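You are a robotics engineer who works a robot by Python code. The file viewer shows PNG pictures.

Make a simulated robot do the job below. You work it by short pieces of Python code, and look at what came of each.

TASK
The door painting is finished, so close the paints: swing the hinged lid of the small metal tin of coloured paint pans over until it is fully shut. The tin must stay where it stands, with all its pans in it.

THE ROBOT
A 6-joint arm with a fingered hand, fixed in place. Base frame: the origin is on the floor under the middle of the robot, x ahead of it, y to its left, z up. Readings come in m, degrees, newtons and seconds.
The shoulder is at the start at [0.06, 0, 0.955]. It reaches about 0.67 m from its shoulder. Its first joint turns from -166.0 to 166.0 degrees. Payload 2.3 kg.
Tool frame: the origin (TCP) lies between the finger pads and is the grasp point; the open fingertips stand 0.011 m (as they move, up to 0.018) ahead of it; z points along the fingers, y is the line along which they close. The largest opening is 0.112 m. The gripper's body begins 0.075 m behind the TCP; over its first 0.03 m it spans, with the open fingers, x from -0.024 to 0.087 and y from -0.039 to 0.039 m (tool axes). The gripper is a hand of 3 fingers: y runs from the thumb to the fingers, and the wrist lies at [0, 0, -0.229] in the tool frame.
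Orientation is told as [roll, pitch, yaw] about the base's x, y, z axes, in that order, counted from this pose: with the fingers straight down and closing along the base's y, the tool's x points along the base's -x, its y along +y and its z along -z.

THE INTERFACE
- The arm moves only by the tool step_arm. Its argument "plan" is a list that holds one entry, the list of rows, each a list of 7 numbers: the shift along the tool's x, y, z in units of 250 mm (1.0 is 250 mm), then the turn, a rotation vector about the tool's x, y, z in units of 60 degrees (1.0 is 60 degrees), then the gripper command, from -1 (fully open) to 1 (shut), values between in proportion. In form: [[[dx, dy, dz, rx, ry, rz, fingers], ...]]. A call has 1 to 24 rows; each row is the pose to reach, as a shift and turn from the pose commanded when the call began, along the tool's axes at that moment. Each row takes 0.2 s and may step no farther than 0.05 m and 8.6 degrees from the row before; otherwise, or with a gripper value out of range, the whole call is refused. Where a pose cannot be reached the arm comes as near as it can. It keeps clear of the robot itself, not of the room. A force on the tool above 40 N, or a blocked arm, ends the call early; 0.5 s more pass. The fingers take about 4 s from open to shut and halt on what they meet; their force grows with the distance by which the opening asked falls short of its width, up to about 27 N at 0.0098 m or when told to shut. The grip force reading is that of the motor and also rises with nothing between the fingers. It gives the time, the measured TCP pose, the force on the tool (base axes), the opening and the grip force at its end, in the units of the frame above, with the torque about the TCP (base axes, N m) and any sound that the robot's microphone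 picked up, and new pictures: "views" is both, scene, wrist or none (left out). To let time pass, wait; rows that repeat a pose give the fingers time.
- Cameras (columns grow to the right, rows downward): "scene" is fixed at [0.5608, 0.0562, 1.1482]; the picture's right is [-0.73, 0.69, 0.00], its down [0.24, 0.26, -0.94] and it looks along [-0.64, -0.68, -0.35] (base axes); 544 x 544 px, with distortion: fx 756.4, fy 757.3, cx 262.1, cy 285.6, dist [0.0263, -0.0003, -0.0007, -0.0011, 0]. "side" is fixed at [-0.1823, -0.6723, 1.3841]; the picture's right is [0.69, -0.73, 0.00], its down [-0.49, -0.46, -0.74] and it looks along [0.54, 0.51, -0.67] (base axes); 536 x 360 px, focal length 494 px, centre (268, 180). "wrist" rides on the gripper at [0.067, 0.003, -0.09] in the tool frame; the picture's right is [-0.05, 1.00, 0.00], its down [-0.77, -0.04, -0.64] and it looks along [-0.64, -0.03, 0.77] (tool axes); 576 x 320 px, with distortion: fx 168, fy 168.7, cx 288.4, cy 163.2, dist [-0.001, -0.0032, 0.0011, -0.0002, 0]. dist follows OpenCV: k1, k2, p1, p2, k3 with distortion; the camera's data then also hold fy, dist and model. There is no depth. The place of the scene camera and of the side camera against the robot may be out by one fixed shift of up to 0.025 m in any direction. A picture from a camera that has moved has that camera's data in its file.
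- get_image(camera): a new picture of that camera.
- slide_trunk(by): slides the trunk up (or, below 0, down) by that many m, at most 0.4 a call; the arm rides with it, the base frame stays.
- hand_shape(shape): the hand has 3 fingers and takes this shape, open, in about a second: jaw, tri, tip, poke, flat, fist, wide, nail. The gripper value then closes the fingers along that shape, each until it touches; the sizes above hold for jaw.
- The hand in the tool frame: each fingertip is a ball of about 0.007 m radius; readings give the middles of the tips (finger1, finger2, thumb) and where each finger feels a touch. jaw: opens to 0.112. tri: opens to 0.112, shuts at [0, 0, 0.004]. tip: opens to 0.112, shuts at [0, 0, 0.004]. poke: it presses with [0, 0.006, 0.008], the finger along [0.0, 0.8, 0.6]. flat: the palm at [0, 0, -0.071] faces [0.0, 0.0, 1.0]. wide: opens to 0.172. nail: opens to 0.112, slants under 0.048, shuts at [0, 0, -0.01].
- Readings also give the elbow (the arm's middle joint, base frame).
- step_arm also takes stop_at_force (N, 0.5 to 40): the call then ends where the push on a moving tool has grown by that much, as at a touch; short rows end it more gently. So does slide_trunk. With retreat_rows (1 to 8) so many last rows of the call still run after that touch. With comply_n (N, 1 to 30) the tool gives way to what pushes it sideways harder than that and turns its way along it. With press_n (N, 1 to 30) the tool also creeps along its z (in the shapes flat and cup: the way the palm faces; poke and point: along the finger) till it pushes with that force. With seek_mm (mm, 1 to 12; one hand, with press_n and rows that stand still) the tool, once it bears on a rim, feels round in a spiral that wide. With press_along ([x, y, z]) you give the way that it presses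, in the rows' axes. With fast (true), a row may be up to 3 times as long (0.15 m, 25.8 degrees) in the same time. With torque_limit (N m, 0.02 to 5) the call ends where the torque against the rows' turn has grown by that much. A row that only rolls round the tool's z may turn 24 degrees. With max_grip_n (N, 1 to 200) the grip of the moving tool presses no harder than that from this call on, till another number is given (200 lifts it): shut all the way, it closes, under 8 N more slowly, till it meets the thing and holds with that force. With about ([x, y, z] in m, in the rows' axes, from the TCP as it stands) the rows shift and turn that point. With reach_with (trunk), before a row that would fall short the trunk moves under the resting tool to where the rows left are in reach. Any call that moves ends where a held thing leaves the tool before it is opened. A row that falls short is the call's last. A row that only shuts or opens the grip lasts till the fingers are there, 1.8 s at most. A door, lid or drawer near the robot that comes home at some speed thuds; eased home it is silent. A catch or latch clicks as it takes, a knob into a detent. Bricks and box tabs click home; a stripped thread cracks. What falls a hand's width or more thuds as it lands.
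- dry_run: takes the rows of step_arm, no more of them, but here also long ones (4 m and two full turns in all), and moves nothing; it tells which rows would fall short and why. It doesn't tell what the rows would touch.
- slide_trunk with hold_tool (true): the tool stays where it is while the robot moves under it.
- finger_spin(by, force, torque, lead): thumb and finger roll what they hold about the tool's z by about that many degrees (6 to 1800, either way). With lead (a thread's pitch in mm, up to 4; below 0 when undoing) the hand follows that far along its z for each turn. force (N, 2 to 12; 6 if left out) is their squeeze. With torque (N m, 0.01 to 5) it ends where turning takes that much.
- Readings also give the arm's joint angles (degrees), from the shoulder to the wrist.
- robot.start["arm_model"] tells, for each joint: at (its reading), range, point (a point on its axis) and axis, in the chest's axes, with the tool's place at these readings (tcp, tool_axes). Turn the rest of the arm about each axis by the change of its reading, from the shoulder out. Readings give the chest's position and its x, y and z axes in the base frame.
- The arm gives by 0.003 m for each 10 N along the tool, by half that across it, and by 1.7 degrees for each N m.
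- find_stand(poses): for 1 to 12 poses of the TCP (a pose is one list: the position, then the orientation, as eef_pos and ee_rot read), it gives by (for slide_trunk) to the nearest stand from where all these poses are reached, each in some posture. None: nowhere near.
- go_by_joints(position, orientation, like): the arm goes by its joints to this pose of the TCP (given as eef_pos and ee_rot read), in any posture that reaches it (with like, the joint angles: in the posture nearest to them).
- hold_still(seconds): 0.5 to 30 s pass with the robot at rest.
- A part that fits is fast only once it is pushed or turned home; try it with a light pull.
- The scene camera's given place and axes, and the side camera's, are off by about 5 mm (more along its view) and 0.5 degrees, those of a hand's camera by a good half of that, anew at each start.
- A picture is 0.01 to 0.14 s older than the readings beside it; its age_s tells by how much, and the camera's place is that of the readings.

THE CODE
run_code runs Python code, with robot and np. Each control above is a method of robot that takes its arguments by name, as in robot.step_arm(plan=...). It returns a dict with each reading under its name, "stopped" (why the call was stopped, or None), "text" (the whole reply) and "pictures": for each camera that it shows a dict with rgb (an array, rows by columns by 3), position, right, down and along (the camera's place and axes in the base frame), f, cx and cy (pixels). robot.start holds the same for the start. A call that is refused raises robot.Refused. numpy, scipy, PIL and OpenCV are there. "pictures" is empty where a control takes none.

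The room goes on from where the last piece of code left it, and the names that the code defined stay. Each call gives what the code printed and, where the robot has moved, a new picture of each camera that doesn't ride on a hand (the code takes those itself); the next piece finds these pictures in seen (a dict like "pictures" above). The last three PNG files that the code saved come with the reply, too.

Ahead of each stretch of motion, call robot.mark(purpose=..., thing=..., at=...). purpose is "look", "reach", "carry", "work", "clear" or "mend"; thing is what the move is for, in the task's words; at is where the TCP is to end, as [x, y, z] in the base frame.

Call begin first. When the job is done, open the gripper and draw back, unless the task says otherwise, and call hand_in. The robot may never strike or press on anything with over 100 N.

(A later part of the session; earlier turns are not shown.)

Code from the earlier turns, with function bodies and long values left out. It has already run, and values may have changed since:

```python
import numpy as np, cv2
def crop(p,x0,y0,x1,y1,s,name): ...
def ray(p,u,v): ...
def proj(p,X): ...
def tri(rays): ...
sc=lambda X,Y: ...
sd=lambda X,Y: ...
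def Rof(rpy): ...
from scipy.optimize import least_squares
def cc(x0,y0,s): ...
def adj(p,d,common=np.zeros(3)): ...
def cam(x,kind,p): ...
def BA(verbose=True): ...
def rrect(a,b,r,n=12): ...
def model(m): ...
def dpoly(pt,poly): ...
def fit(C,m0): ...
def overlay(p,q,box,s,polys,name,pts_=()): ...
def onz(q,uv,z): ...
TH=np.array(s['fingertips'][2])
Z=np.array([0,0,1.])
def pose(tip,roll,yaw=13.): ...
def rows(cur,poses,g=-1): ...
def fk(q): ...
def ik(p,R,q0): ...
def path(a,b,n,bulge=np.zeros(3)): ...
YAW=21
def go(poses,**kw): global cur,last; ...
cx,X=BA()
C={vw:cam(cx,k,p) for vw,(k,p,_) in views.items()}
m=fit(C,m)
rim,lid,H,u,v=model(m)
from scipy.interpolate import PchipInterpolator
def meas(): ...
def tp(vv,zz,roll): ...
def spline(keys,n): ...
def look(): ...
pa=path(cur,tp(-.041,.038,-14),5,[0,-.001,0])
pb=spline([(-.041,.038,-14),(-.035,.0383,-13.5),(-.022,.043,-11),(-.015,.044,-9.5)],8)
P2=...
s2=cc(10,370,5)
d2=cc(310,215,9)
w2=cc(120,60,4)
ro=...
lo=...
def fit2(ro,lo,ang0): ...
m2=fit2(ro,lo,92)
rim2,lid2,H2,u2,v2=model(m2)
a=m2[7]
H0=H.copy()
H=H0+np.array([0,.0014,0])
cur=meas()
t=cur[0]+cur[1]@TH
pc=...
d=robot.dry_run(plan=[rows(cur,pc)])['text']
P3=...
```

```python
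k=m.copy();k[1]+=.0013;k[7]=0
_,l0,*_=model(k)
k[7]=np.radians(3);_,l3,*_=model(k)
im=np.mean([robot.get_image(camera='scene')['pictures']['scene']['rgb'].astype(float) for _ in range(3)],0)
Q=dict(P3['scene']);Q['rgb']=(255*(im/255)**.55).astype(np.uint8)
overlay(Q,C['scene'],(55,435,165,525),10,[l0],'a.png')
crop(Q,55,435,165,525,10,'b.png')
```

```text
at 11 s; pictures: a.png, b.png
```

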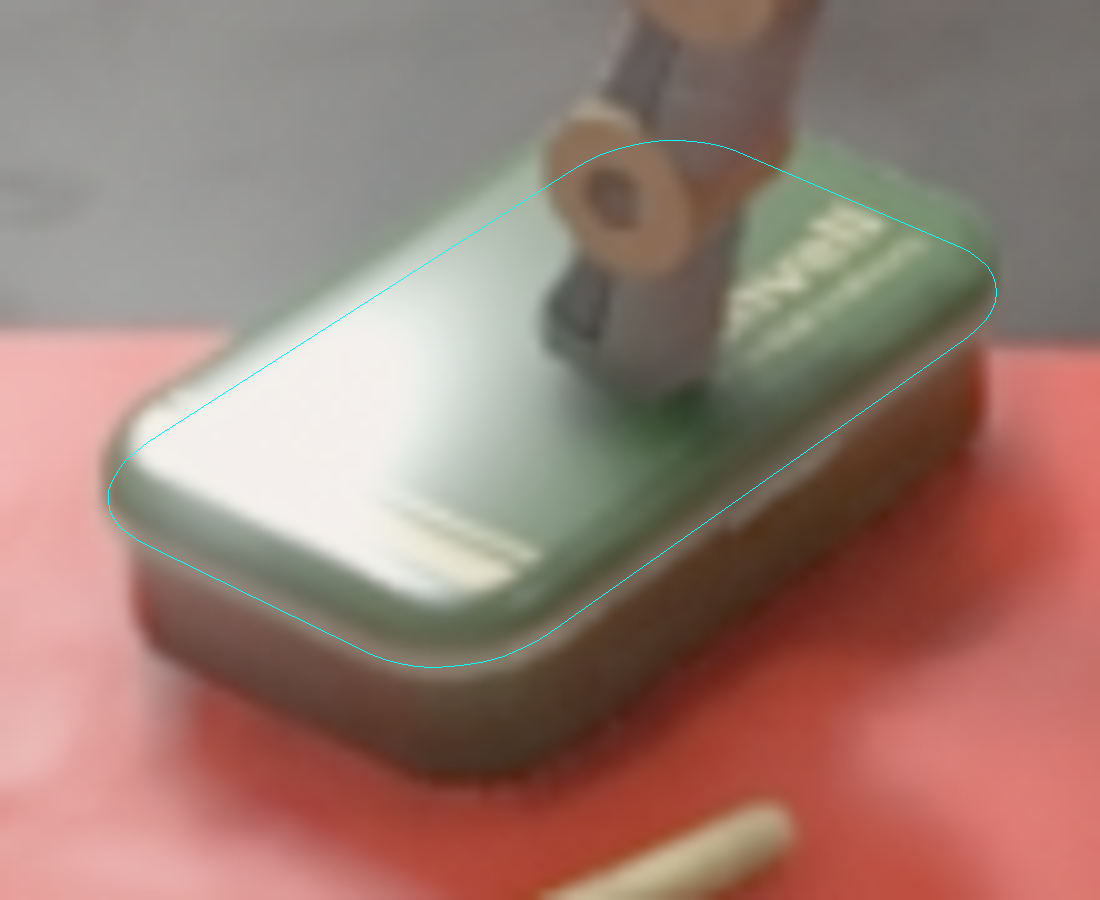

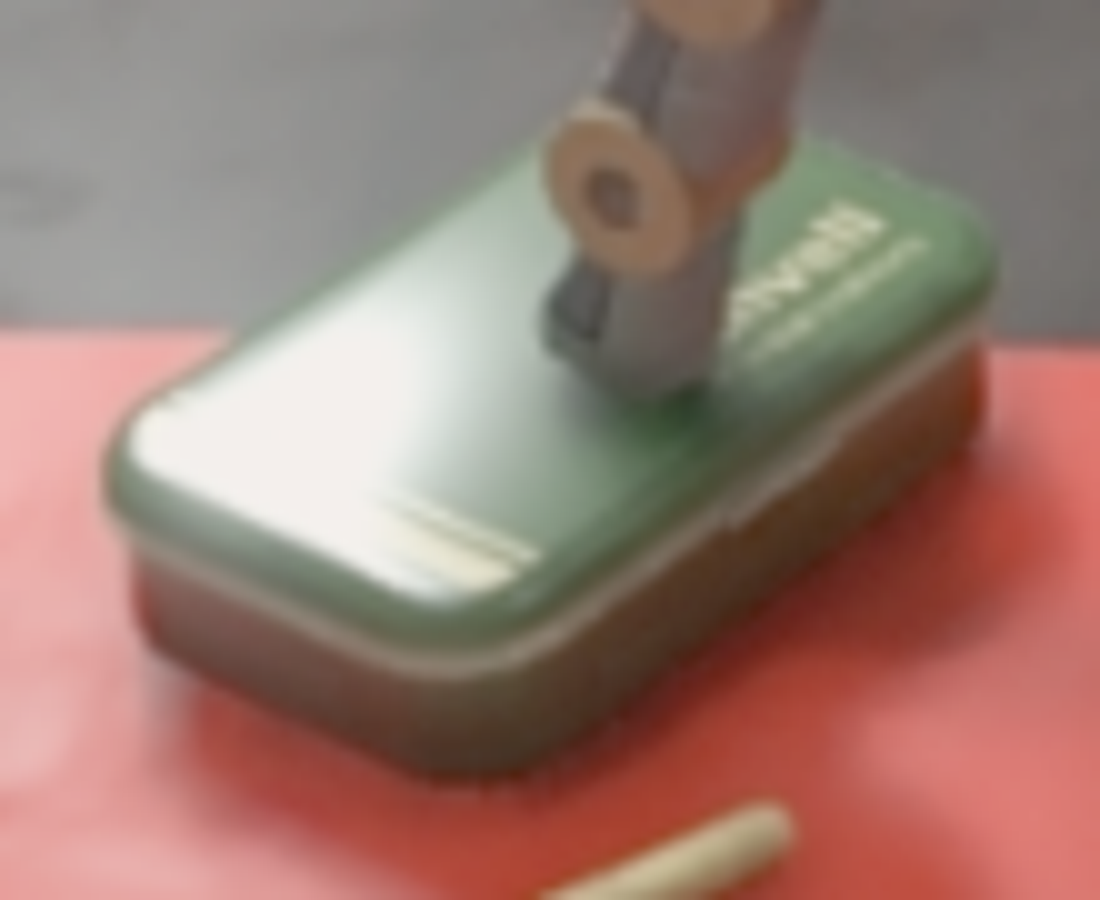

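```python
cur=meas()
end=(cur[0]+np.array([-.02,.035,.13]),Rof([0,0,YAW]))
pd=path(cur,end,7,[.005,-.008,0])
d=robot.dry_run(plan=[rows(cur,pd)])['text'];print(d)
if d.startswith('every'):
    robot.mark(purpose='clear',thing='paint tin',at=[float(k) for k in end[0]])
    r=go(pd)
    P4=look()
    Q=dict(P4['scene']);Q['rgb']=(255*(Q['rgb']/255)**.55).astype(np.uint8)
    overlay(Q,C['scene'],(55,435,165,525),10,[l0],'a.png')
```

```text
every row is in reach
fingertips at the last pose, as now bent (base frame): [[0.192, -0.273, 0.908], [0.211, -0.266, 0.908], [0.247, -0.387, 0.908]]
time_s: 13.1
eef_pos: [0.2228, -0.3265, 0.9126]
ee_rot: [0.7, -0.1, 21.0]
ft_force: [-0.1, 0.1, 0.3]
wrist_torque: [0.02, 0.01, 0.02]
finger_gap: 0.1107
grip_force: 0.1
shape: jaw
fingertips: [[0.0103, 0.0619, 0.0051], [-0.01, 0.0617, 0.0045], [-0.0004, -0.0632, 0.0028]]
joint angles: [63.5, 34.9, 0.0, 59.0, -33.1, 105.1, 152.3]
elbow: [0.1289, -0.1388, 1.1232]
joints allow a turn about the tool's z of: [20.0, -320.0]
trunk travel left (down, up): [-0.31, 0.28]
chest position: [-0.0003, -0.0008, 0.9556]
chest axes: [[1.0, 0.0, 0.0008], [0.0, 1.0, -0.0001], [-0.0008, 0.0001, 1.0]]
err [ 0.0015  0.001  -0.0003]
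thumb [ 0.2458 -0.3853  0.909 ] uvz -0.01085388921061703 0.07616349257400293 0.14513166170263292
at 13 s; pictures: scene, side, c.png, b.png, a.png
```

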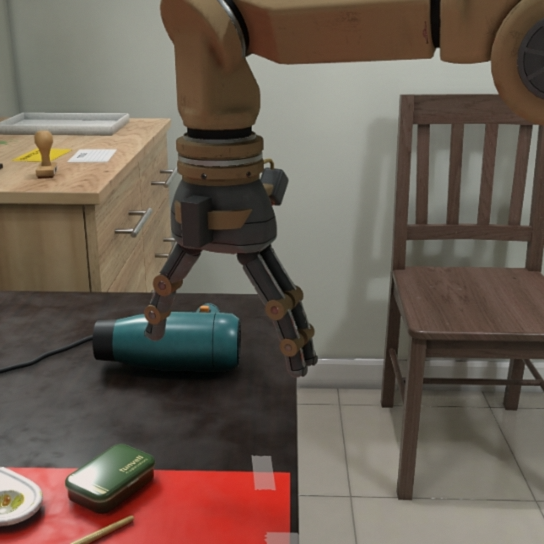

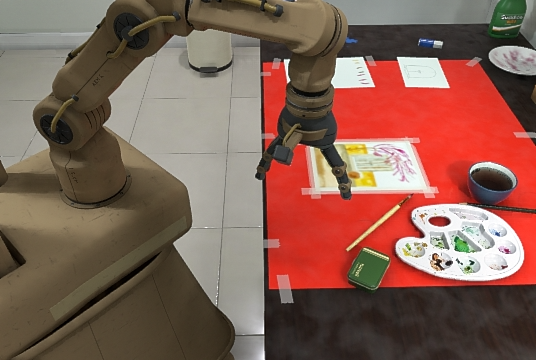

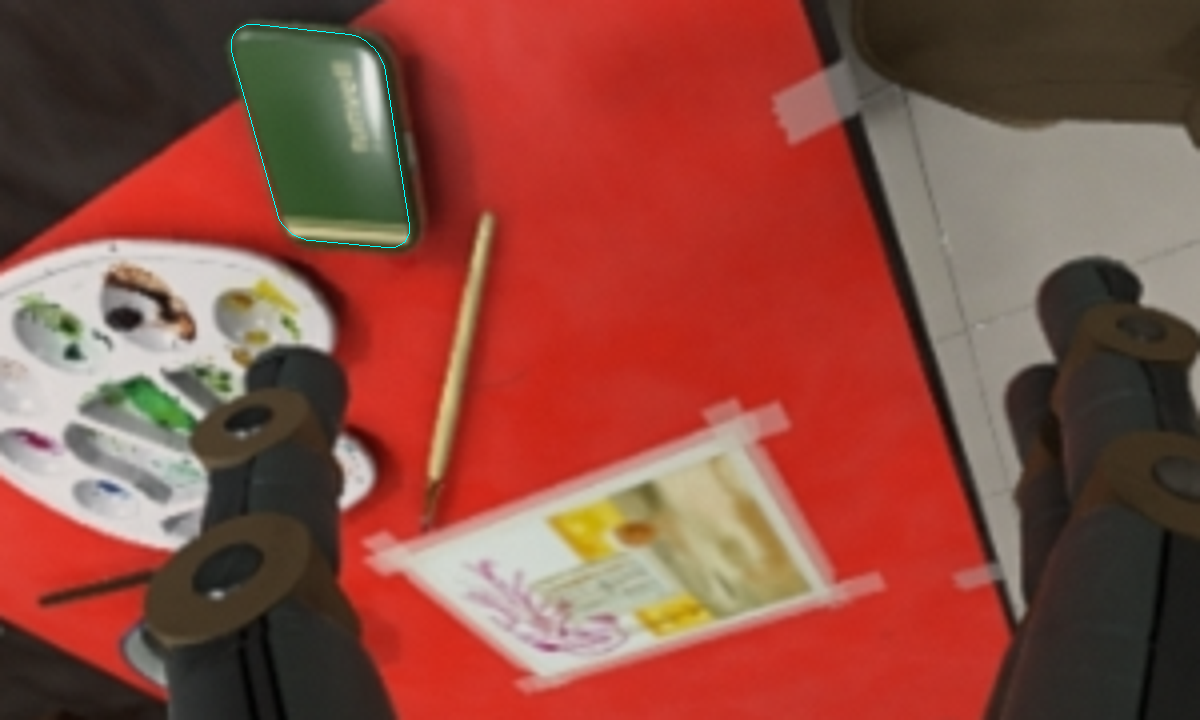

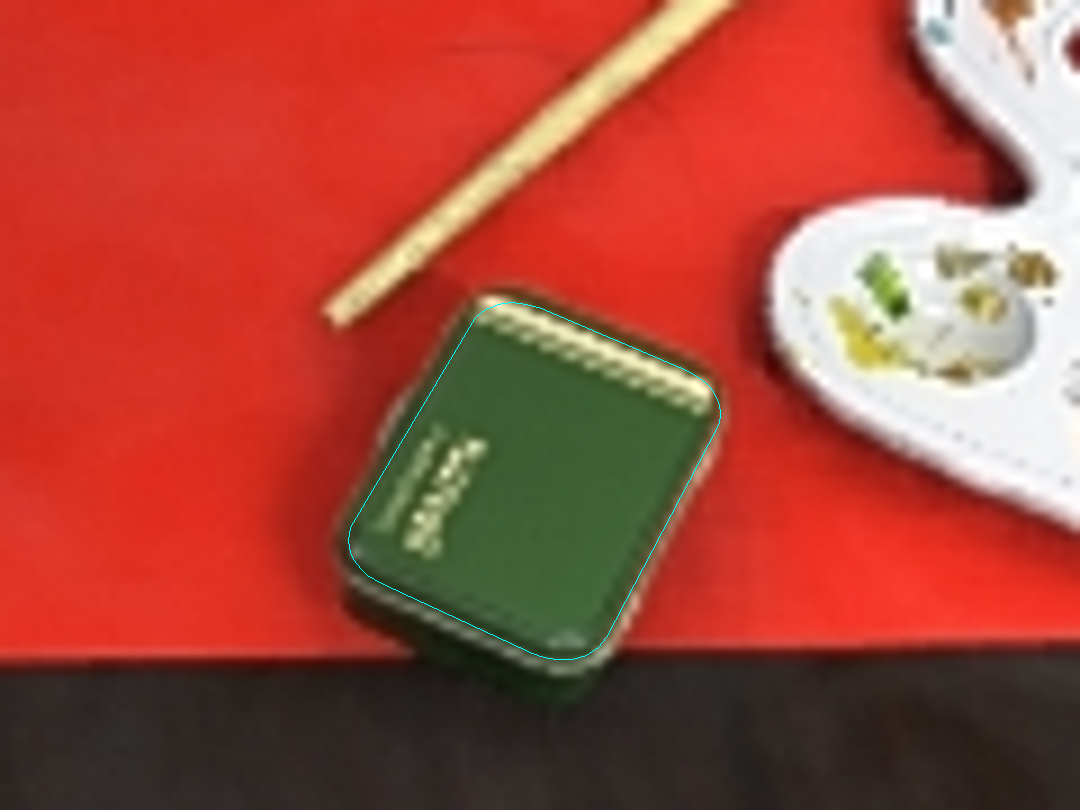

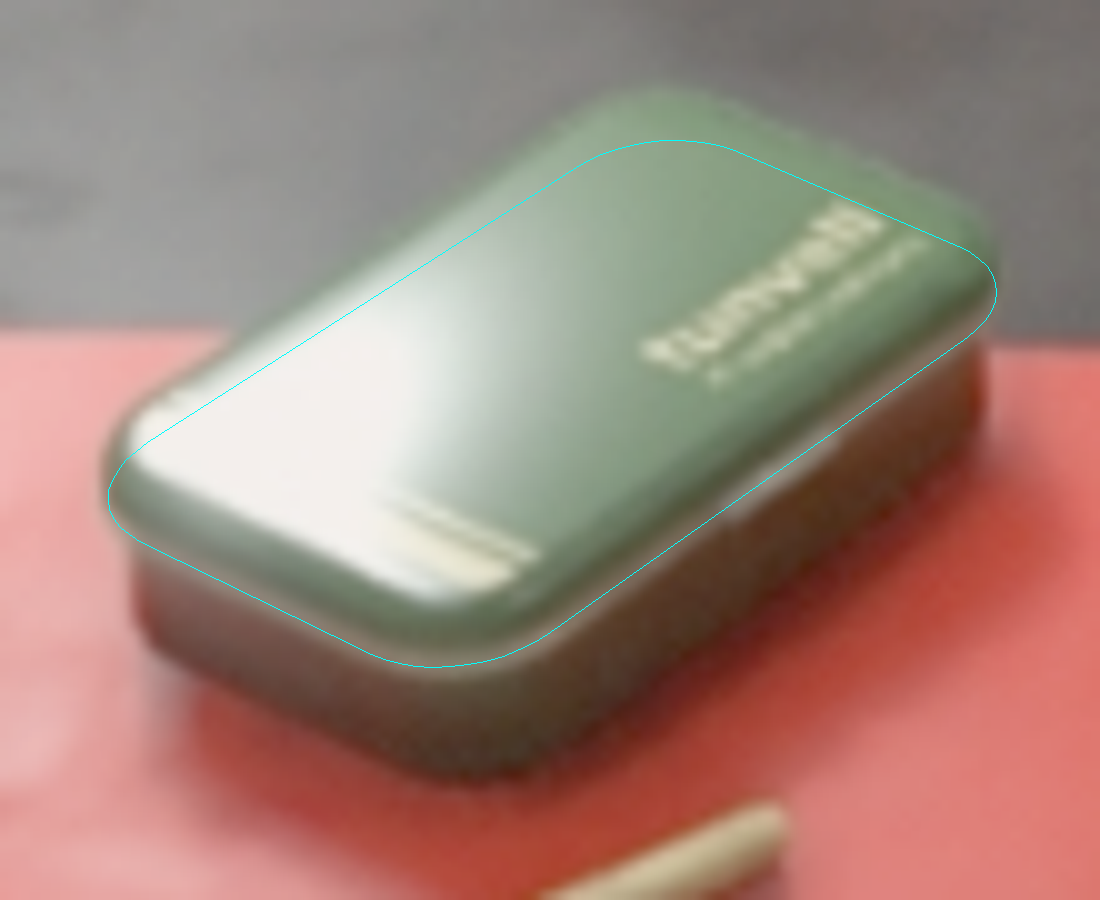

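Request:
hand_in()

```text
Handed in.
```

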